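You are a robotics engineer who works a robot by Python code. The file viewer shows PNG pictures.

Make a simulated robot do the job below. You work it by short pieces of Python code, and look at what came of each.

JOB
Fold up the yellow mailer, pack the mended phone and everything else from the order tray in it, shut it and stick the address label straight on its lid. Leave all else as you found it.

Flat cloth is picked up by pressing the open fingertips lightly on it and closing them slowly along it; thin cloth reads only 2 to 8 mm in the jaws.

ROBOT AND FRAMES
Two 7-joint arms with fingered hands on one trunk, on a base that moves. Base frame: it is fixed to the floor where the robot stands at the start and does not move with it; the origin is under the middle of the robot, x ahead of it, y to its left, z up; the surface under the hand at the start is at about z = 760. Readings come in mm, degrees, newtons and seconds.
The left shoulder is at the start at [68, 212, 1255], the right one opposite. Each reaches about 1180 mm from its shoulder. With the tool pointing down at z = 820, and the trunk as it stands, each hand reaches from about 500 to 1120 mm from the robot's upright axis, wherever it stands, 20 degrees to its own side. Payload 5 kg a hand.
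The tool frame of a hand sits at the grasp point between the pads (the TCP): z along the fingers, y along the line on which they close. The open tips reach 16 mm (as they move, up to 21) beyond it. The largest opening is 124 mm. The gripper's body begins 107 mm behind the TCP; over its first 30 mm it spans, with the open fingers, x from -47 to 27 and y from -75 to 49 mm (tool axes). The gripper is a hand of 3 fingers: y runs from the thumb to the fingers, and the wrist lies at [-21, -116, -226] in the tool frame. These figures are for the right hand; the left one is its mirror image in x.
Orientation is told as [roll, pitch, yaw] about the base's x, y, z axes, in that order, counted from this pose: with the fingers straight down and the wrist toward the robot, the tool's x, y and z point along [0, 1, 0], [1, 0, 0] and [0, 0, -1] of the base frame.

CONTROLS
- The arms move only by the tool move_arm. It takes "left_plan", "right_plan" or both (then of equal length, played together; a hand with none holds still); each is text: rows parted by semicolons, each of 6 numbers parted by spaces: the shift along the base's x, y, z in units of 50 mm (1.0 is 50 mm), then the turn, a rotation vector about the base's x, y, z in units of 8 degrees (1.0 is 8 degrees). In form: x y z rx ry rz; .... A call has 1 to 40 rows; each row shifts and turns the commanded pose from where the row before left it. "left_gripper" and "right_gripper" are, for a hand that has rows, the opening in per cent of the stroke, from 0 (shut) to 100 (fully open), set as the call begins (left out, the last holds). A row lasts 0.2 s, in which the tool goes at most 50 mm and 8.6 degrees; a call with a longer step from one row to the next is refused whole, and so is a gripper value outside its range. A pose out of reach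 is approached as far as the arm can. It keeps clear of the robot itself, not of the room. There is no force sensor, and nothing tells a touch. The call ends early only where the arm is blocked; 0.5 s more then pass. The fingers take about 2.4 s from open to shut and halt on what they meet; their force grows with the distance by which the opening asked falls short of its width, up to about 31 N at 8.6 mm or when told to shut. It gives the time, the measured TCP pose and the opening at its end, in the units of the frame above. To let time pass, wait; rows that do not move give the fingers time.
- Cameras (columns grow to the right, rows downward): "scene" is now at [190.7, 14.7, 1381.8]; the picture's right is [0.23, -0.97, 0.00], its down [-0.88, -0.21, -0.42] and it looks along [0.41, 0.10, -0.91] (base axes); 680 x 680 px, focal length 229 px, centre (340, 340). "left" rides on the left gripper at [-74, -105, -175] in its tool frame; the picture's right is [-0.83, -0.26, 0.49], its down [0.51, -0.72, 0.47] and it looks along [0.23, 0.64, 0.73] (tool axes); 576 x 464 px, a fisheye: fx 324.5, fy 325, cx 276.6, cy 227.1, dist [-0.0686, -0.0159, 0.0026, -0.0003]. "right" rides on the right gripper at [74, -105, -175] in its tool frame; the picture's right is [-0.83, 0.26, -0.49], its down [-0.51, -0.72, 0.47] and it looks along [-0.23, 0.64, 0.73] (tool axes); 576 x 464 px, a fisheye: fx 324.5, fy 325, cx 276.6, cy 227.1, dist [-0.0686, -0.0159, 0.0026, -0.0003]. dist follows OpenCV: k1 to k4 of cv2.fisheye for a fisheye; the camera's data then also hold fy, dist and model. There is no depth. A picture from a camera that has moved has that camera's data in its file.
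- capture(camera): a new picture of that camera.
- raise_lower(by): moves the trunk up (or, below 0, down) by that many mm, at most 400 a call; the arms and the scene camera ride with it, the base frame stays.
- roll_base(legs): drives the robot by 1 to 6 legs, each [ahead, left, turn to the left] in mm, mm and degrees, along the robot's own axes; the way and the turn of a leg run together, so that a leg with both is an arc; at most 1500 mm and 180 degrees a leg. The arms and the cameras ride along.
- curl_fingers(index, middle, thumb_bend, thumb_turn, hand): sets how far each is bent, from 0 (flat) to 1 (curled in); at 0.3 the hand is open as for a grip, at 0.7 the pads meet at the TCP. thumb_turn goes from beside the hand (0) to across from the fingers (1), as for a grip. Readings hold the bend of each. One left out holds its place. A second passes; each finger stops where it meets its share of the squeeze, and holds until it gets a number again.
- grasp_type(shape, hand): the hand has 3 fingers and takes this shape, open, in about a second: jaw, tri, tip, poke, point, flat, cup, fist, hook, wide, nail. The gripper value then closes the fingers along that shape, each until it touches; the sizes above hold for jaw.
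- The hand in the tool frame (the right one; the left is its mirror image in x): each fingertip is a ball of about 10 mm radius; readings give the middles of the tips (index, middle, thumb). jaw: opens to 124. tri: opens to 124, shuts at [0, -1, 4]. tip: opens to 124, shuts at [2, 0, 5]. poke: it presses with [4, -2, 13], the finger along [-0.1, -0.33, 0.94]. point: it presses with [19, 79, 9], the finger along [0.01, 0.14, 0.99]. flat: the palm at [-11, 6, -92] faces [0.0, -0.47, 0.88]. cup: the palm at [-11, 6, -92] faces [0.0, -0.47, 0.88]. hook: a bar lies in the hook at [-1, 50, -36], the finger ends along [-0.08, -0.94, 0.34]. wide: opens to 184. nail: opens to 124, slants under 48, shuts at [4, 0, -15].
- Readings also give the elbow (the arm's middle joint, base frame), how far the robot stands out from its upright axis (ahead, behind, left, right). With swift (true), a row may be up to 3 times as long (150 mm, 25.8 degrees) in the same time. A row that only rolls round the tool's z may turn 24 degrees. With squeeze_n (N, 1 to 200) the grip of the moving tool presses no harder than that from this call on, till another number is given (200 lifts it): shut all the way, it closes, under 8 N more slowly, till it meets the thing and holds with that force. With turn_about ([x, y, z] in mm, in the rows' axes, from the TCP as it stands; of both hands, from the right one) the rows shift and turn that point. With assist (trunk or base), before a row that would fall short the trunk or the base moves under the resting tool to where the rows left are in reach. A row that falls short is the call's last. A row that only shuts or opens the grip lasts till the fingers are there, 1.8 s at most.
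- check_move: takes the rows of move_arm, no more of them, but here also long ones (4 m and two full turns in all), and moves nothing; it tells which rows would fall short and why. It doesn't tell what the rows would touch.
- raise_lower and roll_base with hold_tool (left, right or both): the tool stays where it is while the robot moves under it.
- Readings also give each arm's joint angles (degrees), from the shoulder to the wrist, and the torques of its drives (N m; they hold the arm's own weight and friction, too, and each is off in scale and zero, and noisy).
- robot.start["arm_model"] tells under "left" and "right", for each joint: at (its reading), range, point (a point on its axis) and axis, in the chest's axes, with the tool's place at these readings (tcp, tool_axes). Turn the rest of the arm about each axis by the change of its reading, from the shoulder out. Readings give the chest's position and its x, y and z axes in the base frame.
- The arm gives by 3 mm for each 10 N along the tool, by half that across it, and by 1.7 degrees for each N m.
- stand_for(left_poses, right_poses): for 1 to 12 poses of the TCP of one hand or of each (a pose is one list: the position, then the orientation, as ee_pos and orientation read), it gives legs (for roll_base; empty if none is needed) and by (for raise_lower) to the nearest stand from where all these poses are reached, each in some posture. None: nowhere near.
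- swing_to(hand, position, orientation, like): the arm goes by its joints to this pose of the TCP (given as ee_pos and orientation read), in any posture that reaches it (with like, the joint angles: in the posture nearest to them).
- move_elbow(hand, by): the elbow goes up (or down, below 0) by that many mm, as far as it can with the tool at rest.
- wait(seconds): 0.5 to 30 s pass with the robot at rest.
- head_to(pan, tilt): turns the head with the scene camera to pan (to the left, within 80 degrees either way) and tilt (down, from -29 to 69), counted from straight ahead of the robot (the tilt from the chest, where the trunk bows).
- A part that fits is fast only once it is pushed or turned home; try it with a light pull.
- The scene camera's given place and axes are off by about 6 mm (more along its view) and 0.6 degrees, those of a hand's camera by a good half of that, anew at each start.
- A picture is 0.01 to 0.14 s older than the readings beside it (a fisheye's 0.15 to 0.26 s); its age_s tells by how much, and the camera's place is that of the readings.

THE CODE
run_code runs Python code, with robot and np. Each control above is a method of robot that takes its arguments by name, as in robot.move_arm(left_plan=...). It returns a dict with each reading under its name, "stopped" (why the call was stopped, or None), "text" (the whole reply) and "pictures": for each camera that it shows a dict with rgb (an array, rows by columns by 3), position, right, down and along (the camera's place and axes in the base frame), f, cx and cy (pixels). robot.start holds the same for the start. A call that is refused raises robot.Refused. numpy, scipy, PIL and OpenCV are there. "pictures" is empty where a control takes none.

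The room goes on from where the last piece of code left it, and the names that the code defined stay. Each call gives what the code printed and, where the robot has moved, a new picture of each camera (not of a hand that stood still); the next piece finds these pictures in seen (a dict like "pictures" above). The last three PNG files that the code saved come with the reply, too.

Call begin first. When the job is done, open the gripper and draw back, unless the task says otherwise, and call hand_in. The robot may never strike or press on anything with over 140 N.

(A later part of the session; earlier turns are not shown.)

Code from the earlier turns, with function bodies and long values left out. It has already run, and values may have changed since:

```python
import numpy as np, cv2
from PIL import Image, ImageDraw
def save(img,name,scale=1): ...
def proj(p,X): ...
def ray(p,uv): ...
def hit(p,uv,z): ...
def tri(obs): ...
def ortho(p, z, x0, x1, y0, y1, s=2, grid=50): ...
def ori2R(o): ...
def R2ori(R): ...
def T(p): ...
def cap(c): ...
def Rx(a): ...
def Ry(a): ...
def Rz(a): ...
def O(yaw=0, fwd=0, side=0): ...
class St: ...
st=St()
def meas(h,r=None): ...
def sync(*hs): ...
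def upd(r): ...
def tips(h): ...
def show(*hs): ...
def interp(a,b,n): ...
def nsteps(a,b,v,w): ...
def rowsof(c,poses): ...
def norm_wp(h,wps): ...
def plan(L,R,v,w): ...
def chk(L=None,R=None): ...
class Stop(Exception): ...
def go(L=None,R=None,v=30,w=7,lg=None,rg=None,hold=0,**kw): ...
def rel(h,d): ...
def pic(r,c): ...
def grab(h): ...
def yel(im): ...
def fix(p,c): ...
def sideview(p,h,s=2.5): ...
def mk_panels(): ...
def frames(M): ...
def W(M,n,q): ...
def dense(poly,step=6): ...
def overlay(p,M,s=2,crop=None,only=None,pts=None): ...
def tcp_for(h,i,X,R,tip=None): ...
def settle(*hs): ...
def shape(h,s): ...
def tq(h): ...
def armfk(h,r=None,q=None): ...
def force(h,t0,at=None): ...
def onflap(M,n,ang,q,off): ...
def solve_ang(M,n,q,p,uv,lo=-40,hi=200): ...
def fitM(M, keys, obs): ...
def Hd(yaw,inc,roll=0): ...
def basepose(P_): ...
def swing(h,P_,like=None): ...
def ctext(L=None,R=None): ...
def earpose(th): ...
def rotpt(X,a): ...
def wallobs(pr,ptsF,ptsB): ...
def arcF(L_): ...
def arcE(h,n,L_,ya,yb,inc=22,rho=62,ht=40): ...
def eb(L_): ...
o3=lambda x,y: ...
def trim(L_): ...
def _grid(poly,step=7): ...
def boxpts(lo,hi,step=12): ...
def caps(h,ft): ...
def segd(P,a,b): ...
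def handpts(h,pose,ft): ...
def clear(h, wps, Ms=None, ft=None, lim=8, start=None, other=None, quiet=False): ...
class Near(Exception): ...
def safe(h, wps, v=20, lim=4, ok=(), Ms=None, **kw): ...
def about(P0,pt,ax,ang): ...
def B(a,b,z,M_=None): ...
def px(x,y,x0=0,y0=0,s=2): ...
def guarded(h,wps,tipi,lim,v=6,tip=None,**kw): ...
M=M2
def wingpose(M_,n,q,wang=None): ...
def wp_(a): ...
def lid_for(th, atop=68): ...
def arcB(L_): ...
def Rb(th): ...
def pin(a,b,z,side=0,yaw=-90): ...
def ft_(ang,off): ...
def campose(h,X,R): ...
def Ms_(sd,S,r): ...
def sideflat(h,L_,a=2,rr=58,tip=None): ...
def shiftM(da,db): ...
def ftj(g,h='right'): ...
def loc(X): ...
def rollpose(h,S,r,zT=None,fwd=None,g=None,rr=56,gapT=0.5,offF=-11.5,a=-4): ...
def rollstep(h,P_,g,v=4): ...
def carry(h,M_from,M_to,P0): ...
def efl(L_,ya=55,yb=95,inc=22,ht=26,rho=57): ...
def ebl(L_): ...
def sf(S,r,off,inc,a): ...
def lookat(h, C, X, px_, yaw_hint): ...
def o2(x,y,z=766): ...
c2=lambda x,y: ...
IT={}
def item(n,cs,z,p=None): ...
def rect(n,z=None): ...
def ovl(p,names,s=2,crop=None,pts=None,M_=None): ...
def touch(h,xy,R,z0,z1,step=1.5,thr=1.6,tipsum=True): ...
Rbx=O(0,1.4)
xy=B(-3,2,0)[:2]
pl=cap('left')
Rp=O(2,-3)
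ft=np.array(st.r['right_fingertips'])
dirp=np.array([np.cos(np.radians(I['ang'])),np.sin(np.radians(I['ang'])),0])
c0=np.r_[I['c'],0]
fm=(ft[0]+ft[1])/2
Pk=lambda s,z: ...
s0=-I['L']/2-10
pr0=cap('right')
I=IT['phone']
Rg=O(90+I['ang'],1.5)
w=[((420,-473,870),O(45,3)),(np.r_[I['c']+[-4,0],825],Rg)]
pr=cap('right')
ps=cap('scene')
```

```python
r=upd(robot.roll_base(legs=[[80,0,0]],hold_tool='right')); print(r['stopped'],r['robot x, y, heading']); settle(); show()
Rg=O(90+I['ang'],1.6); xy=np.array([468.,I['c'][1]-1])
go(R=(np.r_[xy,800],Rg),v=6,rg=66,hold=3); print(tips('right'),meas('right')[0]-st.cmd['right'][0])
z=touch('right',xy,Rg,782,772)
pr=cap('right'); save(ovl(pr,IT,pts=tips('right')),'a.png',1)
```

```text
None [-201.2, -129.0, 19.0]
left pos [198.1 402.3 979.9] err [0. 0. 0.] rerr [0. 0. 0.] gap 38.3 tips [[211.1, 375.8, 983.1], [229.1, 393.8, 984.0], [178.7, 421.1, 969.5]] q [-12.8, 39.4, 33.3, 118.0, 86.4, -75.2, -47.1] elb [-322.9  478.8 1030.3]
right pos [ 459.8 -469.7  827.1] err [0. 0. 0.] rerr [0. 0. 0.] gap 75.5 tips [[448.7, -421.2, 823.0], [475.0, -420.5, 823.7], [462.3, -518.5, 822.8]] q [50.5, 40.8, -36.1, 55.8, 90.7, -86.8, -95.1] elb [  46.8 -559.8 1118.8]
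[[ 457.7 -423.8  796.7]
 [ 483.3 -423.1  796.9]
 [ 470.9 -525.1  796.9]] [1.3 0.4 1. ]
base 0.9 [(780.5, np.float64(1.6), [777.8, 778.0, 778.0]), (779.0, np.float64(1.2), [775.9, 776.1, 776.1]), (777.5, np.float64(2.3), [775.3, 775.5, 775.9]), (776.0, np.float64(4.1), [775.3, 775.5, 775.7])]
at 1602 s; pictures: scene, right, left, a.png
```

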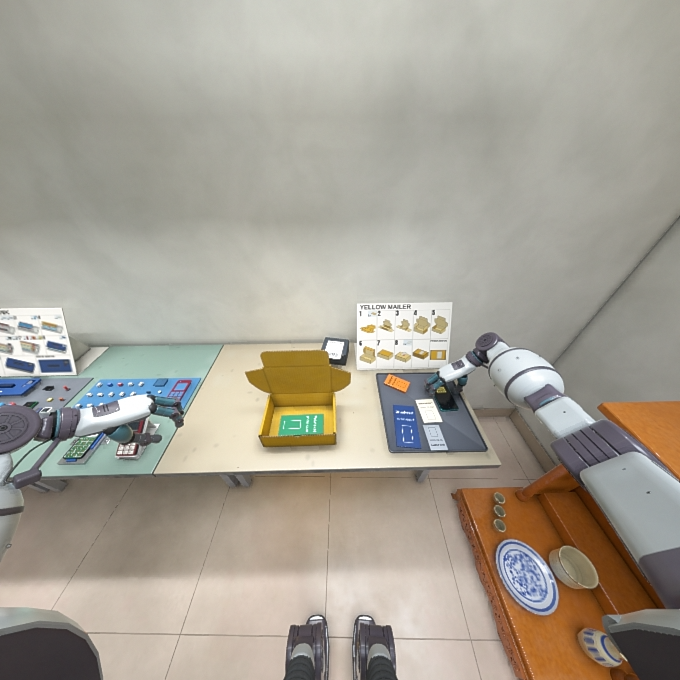

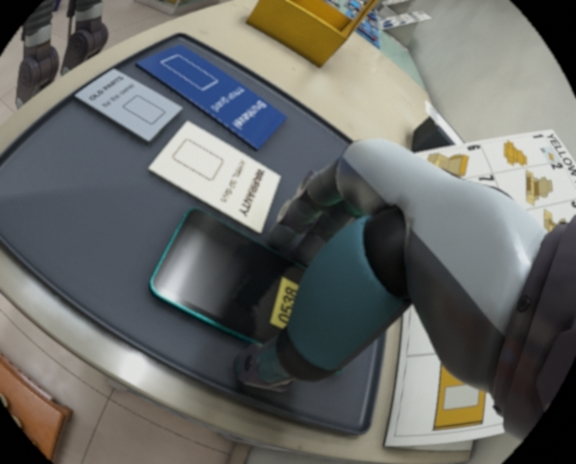

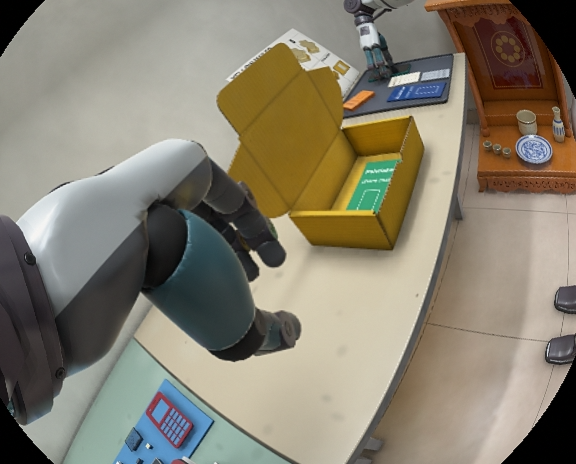

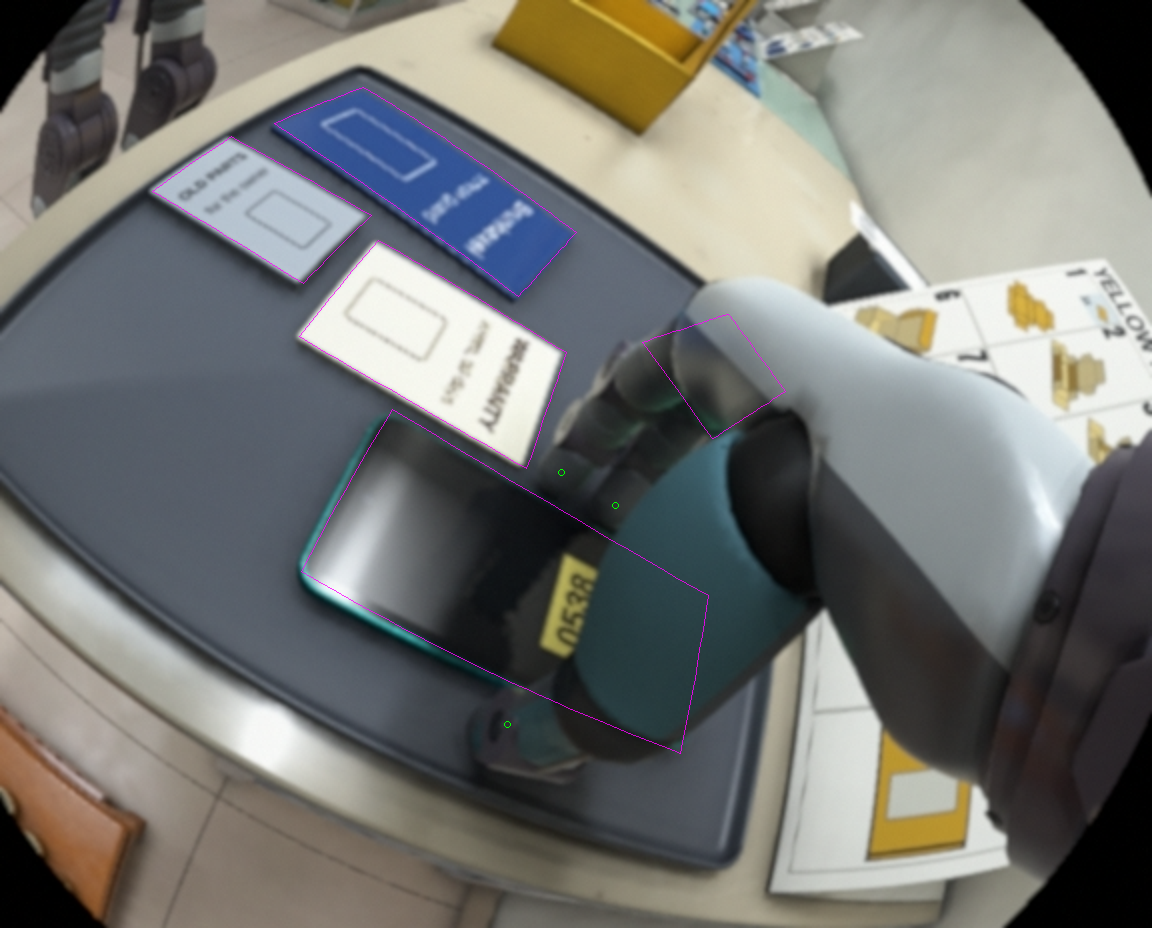

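```python
go(R=rel('right',[0,0,0]),rg=44,hold=7,squeeze_n=10); print(st.r['right_finger_gap'],tips('right'))
go(R=rel('right',[0,0,15]),v=2,hold=4); print(st.r['right_finger_gap'],tips('right'))
pr=cap('right'); pl=cap('left'); save(ovl(pr,IT,pts=tips('right')),'a.png',1); save(overlay(pl,None,s=8,crop=(330,20,470,125)),'c.png',1)
```

```text
66.5 [[ 458.  -435.   776.1]
 [ 483.  -433.9  776.6]
 [ 468.6 -524.6  776.6]]
54.8 [[ 458.4 -437.9  790.2]
 [ 482.6 -437.2  790.8]
 [ 469.6 -511.4  788.7]]
at 1607 s; pictures: scene, right, a.png, c.png
```

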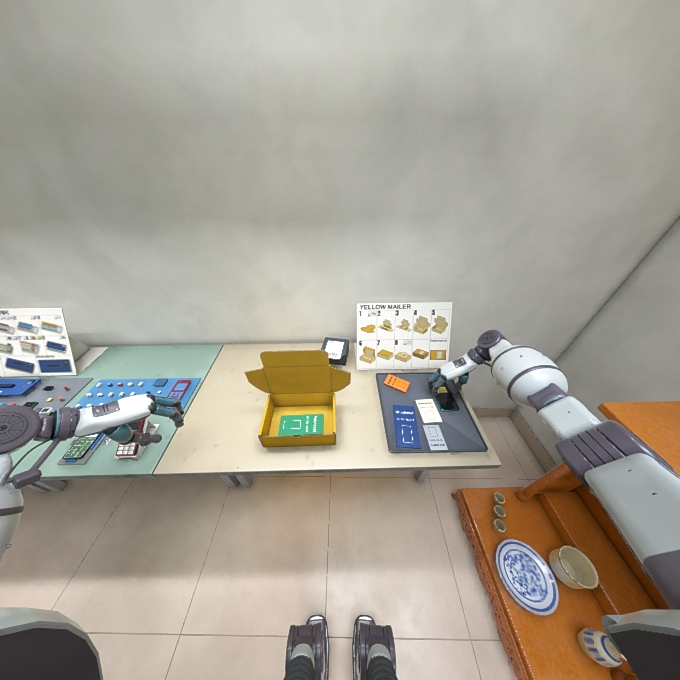

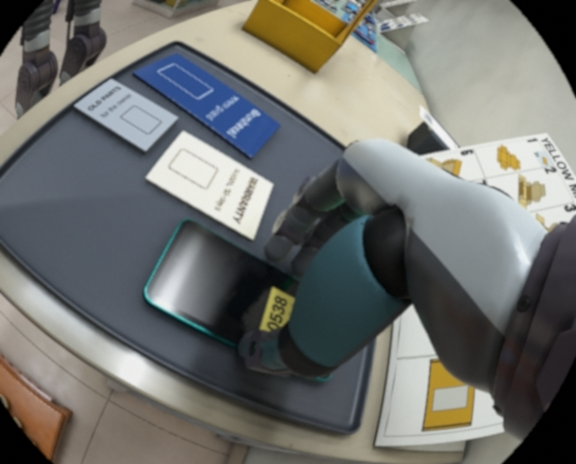

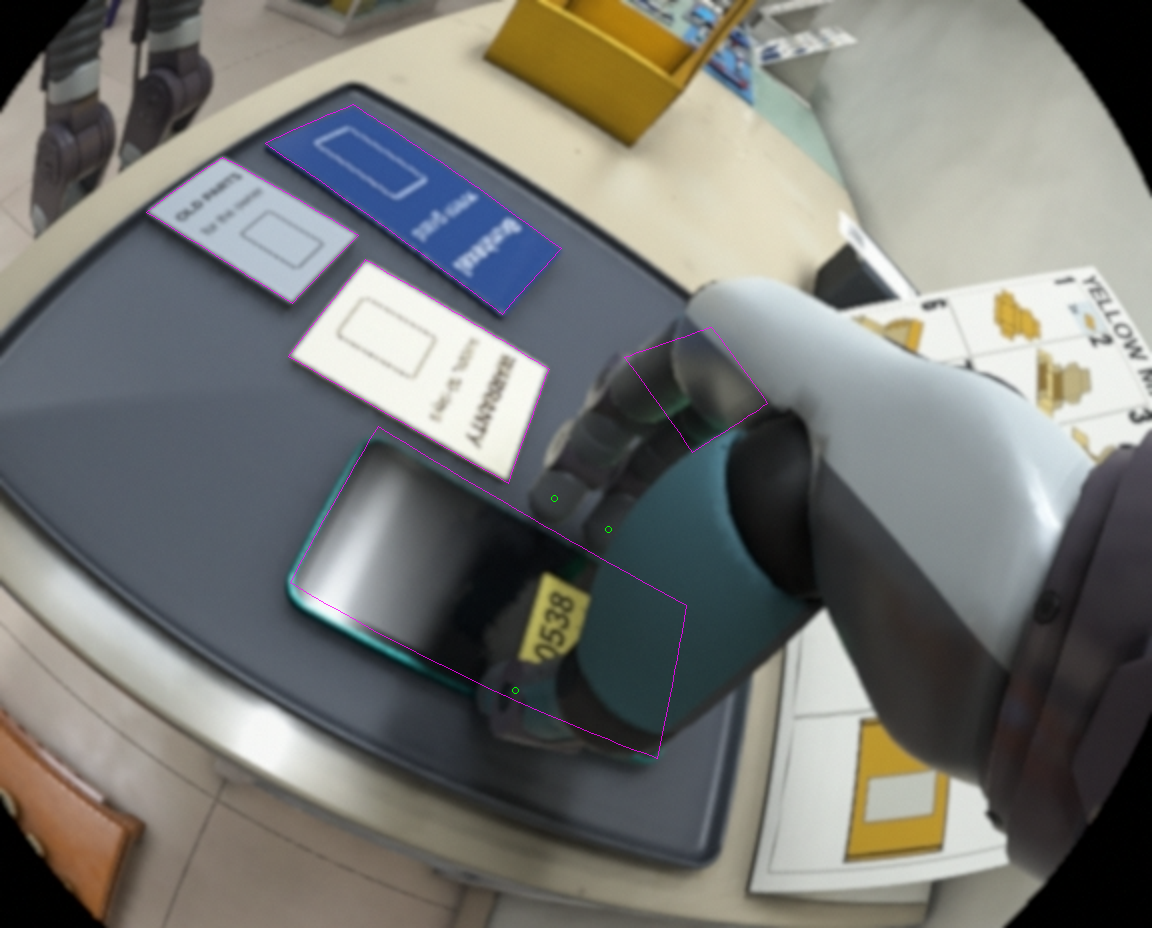

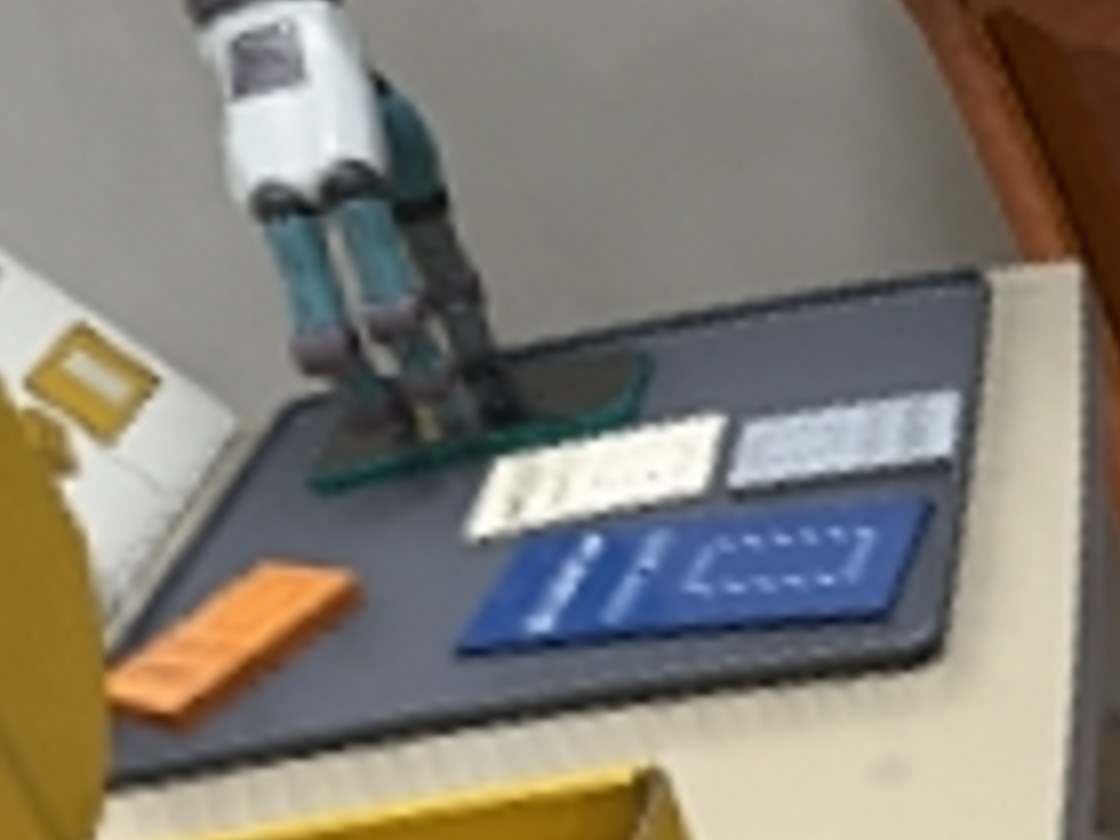

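```python
go(R=rel('right',[0,0,60]),v=10)
IT['phone']['c']=IT['phone']['c']+[-1.5,-3]
shape('left','nail'); upd(robot.wait(seconds=1.5))
ims=[]
for g in (100,70,58,48,38,20,0):
    go(L=rel('left',[0,0,0]),lg=g,hold=4,squeeze_n=200); p=cap('left')
    print(g,st.r['left_finger_gap'],st.r['left_fingertips'],st.r['left_bend'])
    ims.append(np.array(Image.fromarray(p['rgb'][150:430,170:350]).resize((360,560),Image.BICUBIC)))
save(np.vstack([np.hstack(ims[:4]),np.hstack(ims[4:]+[ims[0]*0])]),'a.png',1)
```

```text
100 115.9 [[-1.3, 71.1, 2.9], [13.4, -3.4, -57.4], [0.2, -72.3, 1.8]] [0.31, 0.93, 0.3, 0.97]
70 89.8 [[-0.9, 52.8, 4.3], [13.3, -4.2, -55.8], [0.8, -54.4, 3.8]] [0.41, 0.93, 0.41, 0.99]
58 72.7 [[-0.2, 44.8, 5.5], [12.7, -3.5, -56.9], [-0.3, -47.0, 4.5]] [0.46, 0.93, 0.46, 1.0]
48 59.5 [[-1.1, 38.8, -5.1], [12.9, -4.3, -55.7], [-1.5, -40.8, -6.8]] [0.55, 0.93, 0.44, 1.0]
38 47.6 [[-2.4, 32.6, -14.7], [12.5, -3.6, -56.7], [-2.8, -34.0, -16.5]] [0.65, 0.93, 0.45, 1.0]
20 25.3 [[-5.4, 22.0, -15.1], [12.5, -3.6, -56.7], [-3.6, -23.0, -16.3]] [0.72, 0.93, 0.5, 1.0]
0 0.0 [[-7.4, 5.8, -14.5], [11.9, -4.4, -68.1], [-2.9, -7.9, -17.5]] [0.76, 0.99, 0.55, 1.0]
at 1624 s; pictures: scene, right, left, a.png
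```

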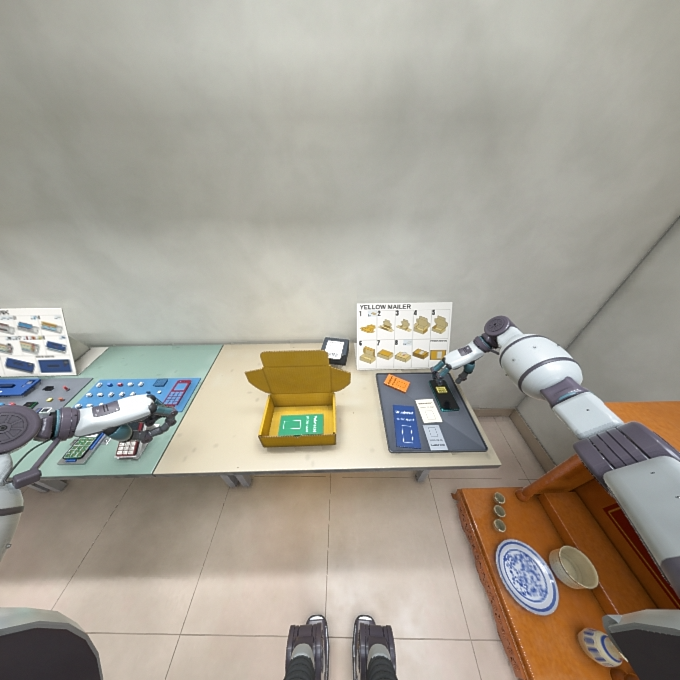

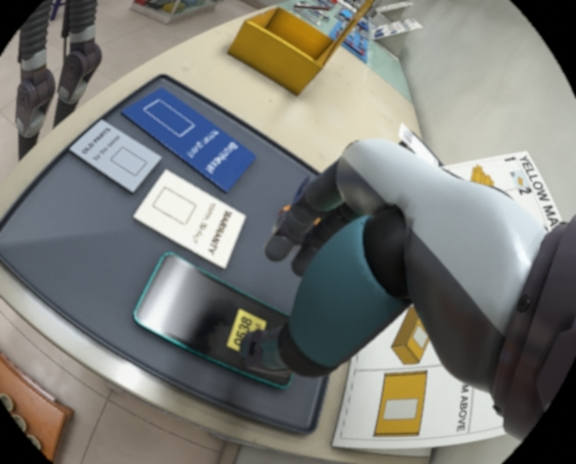

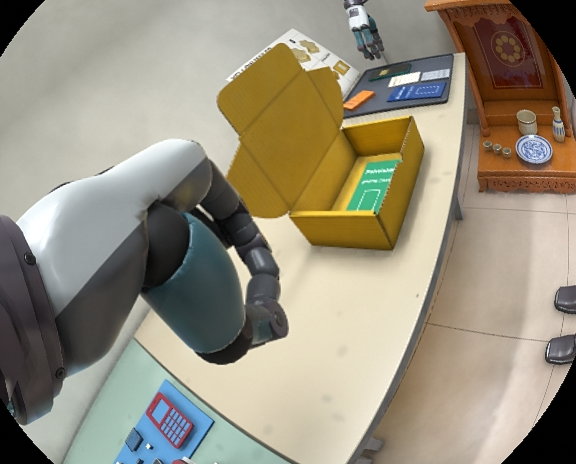

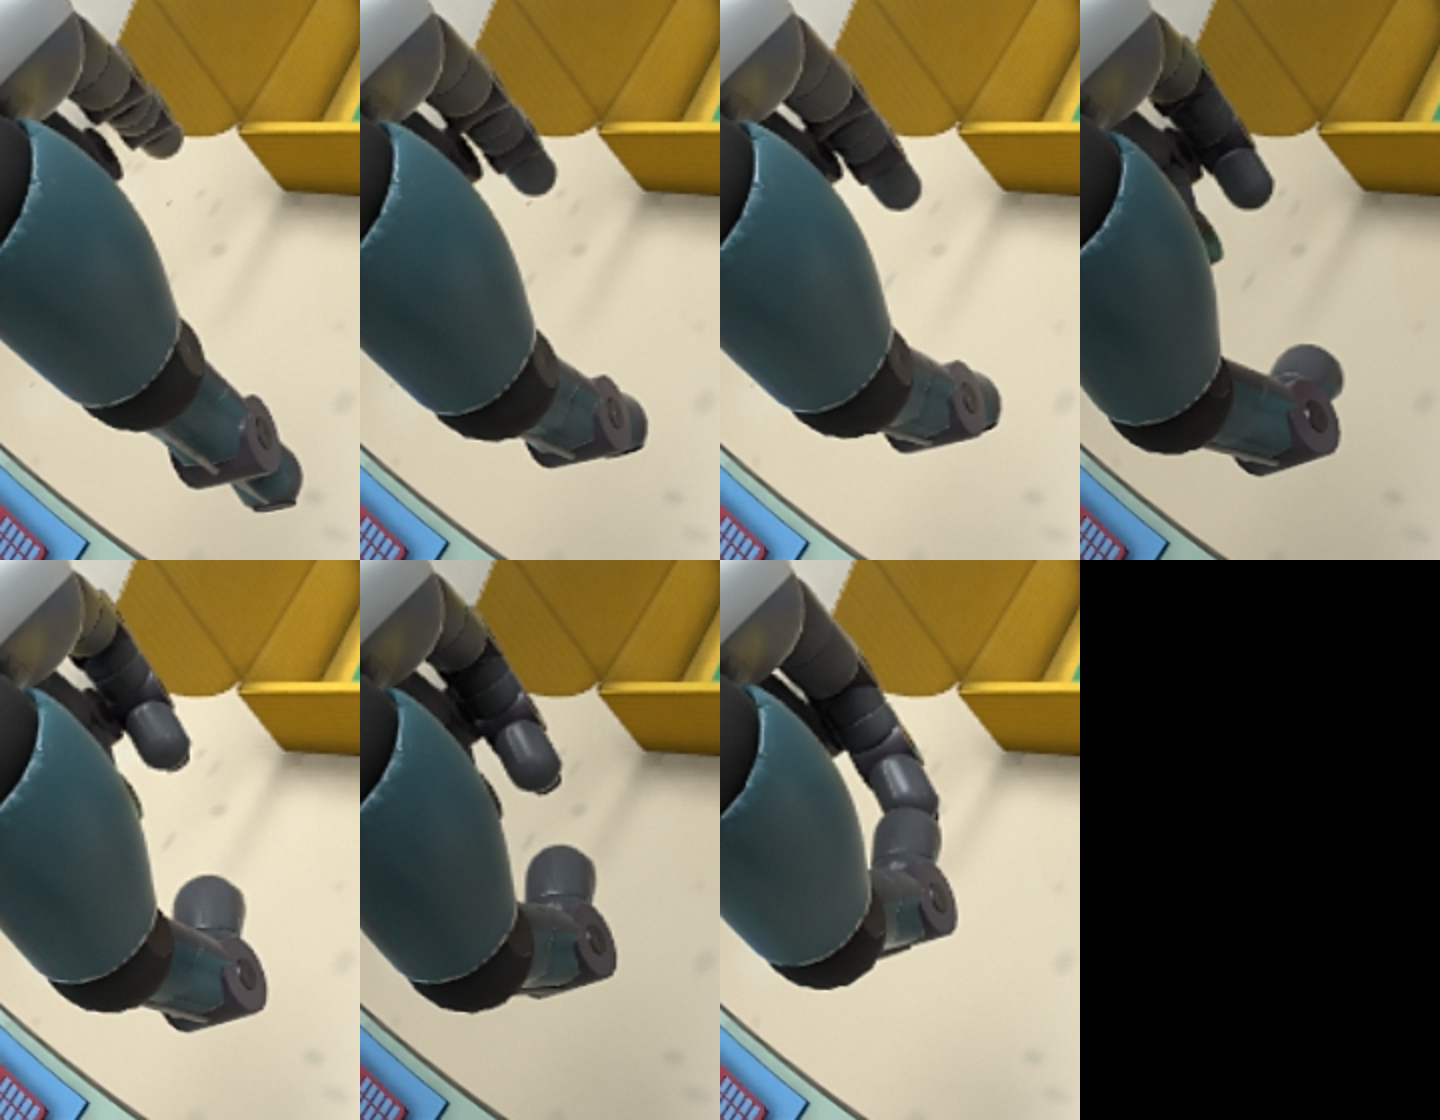

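```python
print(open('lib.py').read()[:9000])
p=cap('scene'); save(ovl(p,IT,s=2,M_=M),'a.png',1)
pr=cap('right'); save(ovl(pr,IT,s=2),'b.png',1)
o=ortho(p,767,200,620,-580,-180,2.5); save(o,'c.png',1)
```

```text
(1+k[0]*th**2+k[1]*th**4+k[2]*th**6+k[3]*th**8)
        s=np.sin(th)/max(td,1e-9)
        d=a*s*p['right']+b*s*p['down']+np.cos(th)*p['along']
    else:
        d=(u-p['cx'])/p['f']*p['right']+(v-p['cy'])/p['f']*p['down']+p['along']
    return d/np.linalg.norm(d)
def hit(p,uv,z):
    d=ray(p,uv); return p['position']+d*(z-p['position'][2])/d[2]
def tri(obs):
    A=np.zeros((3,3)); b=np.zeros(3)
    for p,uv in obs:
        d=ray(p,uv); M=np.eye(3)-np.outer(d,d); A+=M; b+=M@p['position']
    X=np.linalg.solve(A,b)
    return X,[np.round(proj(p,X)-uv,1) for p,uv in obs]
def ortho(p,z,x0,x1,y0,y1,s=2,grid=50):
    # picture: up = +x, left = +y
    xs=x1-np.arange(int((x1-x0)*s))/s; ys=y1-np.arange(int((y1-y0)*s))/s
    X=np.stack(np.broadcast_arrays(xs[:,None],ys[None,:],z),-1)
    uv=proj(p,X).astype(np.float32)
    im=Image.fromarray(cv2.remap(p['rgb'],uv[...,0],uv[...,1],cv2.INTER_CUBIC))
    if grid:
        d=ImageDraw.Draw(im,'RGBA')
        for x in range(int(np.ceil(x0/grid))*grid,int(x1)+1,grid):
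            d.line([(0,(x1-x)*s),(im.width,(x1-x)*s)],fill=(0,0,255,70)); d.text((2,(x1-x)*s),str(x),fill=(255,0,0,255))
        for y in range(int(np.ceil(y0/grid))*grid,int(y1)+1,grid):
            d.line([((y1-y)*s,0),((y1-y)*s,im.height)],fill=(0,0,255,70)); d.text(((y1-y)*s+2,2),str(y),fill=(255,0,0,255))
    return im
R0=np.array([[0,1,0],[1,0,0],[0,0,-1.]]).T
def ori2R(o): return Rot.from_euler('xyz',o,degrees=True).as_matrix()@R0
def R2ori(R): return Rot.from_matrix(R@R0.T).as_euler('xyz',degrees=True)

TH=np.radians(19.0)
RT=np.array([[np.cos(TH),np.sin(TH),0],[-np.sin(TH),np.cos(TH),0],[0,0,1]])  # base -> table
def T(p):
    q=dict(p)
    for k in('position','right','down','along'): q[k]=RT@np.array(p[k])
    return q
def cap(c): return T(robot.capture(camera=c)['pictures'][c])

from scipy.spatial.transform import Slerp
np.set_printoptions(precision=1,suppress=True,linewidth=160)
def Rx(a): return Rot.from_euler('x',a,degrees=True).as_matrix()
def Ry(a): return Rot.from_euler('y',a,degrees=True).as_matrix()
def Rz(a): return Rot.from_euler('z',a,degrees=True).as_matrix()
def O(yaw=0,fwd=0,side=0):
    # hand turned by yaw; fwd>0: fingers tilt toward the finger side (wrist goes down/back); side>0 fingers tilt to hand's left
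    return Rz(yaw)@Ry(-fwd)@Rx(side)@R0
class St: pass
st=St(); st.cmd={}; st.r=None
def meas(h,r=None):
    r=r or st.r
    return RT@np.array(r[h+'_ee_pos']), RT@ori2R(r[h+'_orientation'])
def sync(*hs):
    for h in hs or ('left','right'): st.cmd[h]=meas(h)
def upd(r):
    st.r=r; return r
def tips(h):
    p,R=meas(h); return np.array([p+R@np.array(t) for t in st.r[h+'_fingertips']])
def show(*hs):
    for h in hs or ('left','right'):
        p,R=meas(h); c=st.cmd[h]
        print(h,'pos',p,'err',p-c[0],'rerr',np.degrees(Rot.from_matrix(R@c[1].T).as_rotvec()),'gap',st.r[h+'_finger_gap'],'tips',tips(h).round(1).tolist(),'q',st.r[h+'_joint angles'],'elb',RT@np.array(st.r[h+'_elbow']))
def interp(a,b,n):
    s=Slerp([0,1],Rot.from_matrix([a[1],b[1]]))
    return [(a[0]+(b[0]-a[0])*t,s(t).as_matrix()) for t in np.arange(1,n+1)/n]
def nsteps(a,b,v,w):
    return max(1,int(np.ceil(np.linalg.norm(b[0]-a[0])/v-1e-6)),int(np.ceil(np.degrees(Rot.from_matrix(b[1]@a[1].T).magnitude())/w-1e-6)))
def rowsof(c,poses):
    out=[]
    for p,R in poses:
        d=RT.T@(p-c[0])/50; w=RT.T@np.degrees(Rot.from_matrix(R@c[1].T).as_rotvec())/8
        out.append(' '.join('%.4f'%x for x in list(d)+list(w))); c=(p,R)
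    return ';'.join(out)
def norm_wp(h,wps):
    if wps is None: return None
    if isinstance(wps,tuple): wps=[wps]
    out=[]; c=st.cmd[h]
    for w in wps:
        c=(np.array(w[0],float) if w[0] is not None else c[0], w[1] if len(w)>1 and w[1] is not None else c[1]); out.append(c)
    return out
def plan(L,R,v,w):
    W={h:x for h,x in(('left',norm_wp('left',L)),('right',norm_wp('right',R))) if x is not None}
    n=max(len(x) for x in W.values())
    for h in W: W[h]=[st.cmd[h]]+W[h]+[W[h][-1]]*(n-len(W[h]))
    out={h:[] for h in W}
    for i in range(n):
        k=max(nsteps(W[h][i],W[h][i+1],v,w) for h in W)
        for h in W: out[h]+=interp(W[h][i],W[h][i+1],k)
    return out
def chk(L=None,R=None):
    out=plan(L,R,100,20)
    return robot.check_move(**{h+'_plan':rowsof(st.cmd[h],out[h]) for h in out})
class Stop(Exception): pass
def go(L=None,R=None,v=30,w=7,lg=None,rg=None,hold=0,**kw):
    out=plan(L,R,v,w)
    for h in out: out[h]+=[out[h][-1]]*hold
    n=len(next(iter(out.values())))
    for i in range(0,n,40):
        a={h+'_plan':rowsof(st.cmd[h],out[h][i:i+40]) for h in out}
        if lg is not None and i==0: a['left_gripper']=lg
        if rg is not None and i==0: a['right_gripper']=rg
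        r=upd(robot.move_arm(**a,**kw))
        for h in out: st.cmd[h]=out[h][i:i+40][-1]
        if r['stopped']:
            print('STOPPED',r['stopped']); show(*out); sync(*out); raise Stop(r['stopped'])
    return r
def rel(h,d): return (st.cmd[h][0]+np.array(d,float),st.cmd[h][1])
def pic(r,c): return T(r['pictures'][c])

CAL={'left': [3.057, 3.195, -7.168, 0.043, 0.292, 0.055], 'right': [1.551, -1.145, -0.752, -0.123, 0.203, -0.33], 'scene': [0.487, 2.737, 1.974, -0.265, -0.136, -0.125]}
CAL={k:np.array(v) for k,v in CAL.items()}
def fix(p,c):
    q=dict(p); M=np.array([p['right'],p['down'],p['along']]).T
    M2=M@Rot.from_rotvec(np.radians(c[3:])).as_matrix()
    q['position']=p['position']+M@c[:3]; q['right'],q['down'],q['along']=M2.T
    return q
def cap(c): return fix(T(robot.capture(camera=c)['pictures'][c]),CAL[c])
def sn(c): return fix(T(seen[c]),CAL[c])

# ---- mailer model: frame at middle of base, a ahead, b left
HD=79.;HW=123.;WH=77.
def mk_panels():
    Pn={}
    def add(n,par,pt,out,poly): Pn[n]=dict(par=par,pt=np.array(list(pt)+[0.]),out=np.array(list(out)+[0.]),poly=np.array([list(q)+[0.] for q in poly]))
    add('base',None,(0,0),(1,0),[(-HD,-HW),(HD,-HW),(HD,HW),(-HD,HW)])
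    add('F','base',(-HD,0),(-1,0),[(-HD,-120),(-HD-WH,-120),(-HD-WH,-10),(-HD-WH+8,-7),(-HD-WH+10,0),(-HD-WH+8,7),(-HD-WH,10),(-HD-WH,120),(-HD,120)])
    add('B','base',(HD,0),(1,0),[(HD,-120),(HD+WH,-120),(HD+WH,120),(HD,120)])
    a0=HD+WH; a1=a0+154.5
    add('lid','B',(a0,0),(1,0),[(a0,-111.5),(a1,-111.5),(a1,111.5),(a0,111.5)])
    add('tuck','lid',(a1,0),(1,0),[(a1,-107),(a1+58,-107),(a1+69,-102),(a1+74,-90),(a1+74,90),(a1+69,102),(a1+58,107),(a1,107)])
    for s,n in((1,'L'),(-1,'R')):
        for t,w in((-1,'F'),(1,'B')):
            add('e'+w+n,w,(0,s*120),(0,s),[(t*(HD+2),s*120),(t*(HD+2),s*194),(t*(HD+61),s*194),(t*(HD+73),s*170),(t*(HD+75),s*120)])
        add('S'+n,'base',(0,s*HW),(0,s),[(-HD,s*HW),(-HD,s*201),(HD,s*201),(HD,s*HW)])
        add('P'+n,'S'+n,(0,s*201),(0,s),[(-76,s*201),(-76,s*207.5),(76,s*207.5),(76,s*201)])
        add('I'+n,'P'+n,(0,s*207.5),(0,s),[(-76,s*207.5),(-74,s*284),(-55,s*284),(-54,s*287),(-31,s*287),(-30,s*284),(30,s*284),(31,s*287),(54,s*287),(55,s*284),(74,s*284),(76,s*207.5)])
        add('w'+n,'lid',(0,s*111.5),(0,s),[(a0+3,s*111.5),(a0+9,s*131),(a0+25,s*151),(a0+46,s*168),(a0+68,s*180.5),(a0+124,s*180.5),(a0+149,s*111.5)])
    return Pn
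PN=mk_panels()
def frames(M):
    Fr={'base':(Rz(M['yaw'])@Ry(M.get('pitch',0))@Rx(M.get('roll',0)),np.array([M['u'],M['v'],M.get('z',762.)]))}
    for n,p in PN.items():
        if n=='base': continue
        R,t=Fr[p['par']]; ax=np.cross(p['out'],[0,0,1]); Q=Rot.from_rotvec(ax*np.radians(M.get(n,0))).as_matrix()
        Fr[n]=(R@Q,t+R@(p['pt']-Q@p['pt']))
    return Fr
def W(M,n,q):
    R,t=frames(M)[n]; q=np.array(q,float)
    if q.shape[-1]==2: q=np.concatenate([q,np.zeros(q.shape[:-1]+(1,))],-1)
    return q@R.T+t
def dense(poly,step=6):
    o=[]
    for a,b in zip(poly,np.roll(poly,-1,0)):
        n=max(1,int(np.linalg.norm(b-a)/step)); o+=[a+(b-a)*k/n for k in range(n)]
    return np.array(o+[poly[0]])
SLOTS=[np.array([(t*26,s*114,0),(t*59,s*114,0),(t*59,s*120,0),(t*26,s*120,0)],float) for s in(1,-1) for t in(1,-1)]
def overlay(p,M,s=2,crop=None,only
at 1627 s; pictures: a.png, b.png, c.png
```

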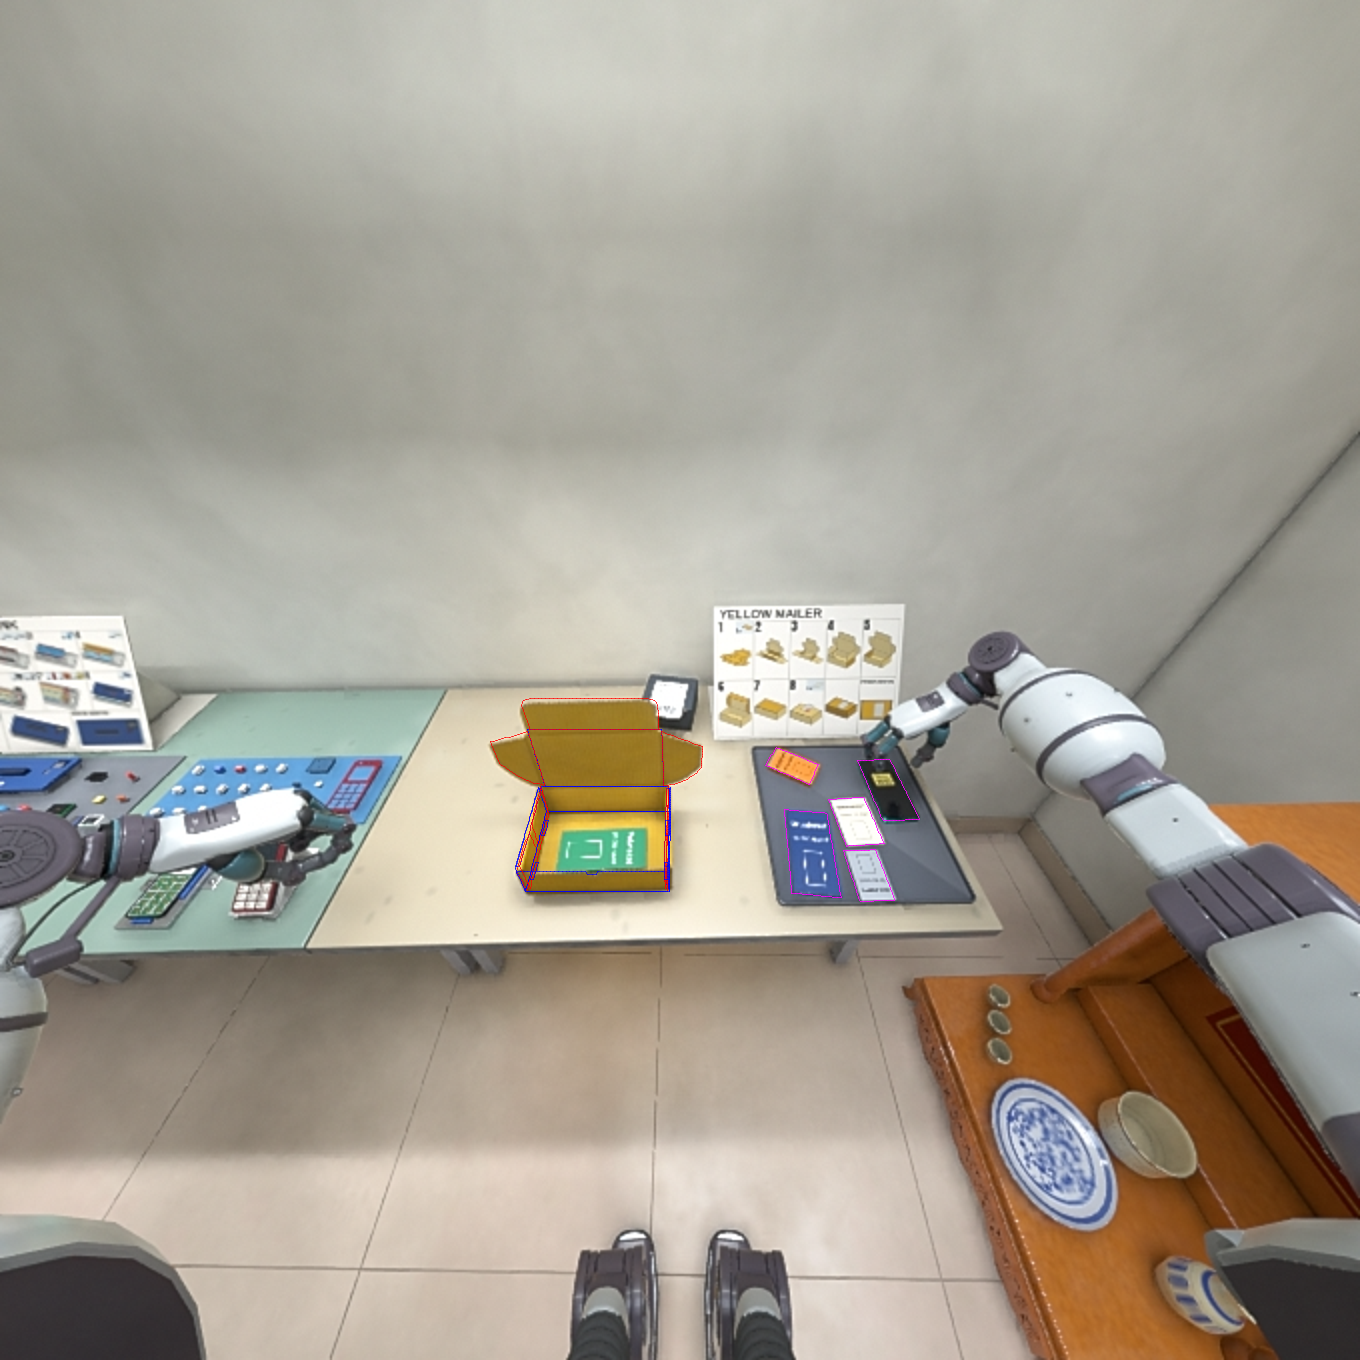

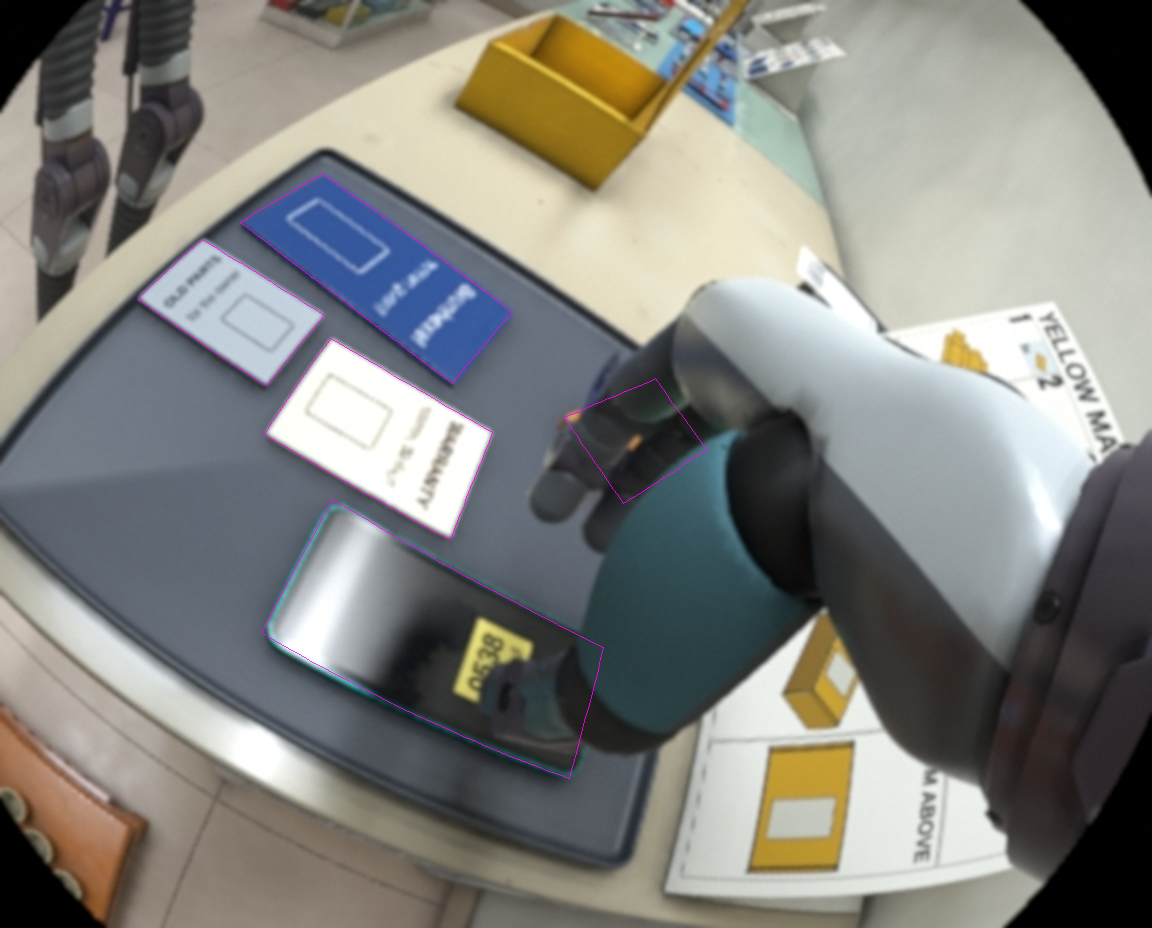

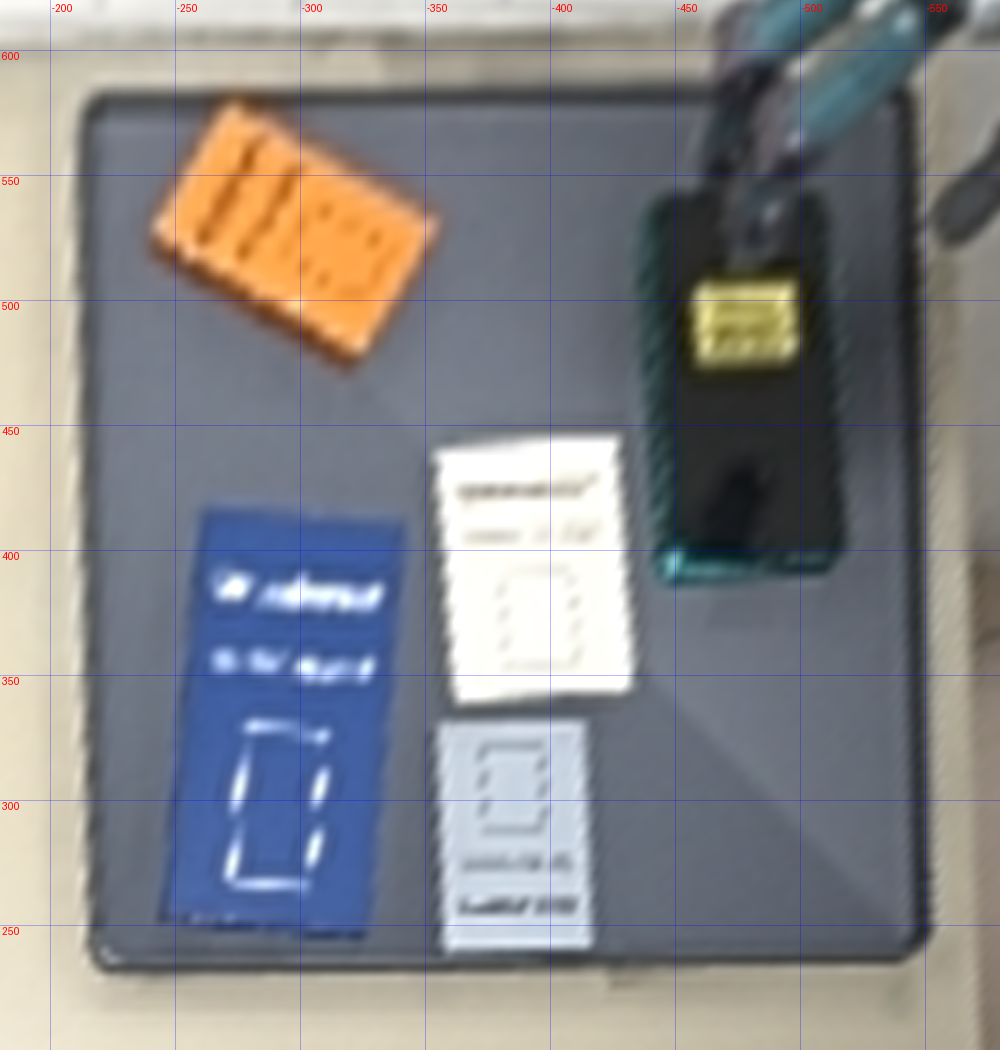

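```python
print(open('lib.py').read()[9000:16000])
PL=np.array([400,-250,930.]); RL=O(-90)
pose,s=lookat('right',PL+[-115,0,0],PL,(110,130),-40); print(pose[0],s)
show()
```

```text
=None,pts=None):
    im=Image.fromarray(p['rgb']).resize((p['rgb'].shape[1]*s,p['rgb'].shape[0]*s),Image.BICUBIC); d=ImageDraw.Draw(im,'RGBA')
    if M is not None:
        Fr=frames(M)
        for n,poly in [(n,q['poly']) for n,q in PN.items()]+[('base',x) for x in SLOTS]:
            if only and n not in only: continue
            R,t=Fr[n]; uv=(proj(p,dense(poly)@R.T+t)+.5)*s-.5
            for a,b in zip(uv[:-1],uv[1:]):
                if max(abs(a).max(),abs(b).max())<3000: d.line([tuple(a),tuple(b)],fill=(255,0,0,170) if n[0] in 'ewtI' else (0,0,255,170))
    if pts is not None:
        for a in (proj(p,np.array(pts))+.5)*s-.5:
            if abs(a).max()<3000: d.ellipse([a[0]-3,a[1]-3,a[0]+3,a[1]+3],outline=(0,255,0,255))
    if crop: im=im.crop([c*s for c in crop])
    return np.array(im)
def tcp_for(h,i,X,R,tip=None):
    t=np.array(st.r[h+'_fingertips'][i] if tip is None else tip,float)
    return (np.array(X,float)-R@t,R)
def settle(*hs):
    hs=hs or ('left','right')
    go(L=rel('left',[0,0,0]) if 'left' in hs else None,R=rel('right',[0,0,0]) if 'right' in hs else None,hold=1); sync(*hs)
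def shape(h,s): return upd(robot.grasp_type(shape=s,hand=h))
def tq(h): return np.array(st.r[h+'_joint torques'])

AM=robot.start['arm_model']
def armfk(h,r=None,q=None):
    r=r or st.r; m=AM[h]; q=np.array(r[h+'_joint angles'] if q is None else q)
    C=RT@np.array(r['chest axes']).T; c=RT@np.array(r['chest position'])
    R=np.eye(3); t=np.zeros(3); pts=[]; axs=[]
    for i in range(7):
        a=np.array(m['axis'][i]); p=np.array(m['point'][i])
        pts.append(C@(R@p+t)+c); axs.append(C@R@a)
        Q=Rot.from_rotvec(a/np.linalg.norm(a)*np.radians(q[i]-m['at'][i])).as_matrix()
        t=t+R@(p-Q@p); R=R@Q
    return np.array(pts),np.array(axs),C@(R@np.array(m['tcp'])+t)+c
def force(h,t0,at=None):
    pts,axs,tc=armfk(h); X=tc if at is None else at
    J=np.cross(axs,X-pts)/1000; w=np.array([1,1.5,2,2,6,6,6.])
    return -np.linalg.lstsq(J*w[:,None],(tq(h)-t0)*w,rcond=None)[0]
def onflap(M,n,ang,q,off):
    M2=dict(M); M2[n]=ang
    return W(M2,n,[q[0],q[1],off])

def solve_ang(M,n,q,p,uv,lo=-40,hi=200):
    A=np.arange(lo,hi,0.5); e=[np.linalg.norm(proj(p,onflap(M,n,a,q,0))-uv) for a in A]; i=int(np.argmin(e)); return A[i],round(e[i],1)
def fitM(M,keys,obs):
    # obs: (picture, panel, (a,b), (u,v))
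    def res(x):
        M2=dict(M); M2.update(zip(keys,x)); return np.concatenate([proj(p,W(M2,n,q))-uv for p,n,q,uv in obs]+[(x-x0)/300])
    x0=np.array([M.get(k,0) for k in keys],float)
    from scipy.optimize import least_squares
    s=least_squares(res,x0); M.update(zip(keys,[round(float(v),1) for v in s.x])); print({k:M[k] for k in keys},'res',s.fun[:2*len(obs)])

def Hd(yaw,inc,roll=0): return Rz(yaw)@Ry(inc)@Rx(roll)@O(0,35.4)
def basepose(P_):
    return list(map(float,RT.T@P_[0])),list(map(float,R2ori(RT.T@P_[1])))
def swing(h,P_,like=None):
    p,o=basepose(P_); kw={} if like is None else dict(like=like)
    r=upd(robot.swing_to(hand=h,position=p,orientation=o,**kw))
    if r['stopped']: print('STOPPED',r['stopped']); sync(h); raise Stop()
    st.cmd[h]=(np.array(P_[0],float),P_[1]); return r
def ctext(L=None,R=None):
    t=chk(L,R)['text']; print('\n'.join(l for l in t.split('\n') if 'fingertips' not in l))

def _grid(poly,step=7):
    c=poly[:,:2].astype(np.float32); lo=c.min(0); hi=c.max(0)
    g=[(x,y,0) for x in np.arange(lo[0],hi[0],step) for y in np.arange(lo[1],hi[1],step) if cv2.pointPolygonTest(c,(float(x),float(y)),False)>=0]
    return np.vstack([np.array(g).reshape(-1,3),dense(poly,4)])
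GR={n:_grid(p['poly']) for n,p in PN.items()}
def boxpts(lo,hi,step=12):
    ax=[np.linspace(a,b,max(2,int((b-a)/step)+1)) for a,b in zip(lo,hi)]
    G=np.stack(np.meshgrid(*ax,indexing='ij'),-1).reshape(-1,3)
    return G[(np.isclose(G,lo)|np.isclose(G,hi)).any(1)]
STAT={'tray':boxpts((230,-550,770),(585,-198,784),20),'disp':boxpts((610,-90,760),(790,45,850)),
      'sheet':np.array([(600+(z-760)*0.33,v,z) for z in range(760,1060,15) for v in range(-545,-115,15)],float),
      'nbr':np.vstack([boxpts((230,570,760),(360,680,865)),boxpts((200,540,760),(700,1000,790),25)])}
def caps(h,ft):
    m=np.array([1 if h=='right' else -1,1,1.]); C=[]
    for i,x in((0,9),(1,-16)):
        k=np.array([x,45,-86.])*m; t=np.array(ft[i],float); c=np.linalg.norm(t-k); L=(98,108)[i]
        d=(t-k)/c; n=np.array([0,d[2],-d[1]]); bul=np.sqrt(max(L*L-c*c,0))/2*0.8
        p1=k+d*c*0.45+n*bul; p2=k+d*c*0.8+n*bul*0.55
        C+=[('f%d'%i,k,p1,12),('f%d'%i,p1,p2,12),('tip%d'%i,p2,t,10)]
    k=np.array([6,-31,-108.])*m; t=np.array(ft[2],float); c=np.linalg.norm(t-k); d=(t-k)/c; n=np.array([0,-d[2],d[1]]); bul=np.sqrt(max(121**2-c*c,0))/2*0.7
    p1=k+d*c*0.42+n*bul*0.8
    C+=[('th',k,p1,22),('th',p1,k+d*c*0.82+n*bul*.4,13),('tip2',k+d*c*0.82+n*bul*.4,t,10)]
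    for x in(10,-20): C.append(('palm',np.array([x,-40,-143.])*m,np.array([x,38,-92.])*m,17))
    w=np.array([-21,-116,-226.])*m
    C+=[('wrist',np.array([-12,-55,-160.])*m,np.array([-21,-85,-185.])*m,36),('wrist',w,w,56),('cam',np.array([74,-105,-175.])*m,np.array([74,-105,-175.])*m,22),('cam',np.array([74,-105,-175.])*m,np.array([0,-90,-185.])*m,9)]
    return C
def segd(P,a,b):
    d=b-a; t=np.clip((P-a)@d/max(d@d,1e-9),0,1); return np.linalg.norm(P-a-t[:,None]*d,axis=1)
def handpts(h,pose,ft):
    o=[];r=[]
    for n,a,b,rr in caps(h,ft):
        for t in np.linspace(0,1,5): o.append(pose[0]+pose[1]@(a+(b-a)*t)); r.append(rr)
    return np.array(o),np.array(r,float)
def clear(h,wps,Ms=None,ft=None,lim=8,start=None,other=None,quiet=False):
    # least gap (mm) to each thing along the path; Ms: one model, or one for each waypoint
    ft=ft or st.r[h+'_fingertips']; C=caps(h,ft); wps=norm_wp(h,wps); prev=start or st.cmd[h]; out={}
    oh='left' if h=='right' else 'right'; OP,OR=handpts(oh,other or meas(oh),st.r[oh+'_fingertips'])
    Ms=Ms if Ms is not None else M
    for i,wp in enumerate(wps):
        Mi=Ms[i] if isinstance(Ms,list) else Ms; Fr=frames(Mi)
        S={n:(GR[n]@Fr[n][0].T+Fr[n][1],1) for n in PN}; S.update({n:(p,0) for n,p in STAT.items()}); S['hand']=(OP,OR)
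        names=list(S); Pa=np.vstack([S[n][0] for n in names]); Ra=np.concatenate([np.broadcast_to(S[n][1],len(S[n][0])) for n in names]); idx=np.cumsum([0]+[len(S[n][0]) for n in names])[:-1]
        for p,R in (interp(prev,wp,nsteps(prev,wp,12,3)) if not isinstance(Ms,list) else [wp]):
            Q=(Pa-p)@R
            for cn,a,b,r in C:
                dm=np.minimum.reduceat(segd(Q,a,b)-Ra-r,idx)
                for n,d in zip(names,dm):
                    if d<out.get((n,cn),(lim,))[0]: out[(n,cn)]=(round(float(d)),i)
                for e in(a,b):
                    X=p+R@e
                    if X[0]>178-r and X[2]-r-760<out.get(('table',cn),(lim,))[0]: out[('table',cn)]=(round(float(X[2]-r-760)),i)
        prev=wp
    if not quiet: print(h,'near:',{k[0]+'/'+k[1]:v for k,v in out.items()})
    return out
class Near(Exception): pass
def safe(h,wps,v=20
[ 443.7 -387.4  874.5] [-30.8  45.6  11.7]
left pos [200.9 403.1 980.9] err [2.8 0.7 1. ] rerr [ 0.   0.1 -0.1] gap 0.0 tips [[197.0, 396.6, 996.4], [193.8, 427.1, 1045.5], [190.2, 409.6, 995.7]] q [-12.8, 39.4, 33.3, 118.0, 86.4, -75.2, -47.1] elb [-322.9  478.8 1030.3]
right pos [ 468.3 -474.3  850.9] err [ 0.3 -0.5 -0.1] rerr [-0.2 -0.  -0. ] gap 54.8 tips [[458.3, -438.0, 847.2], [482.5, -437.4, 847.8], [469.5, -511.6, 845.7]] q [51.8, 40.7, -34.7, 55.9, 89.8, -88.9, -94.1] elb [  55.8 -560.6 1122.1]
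at 1627 s; pictures: none, as the robot has not moved
```

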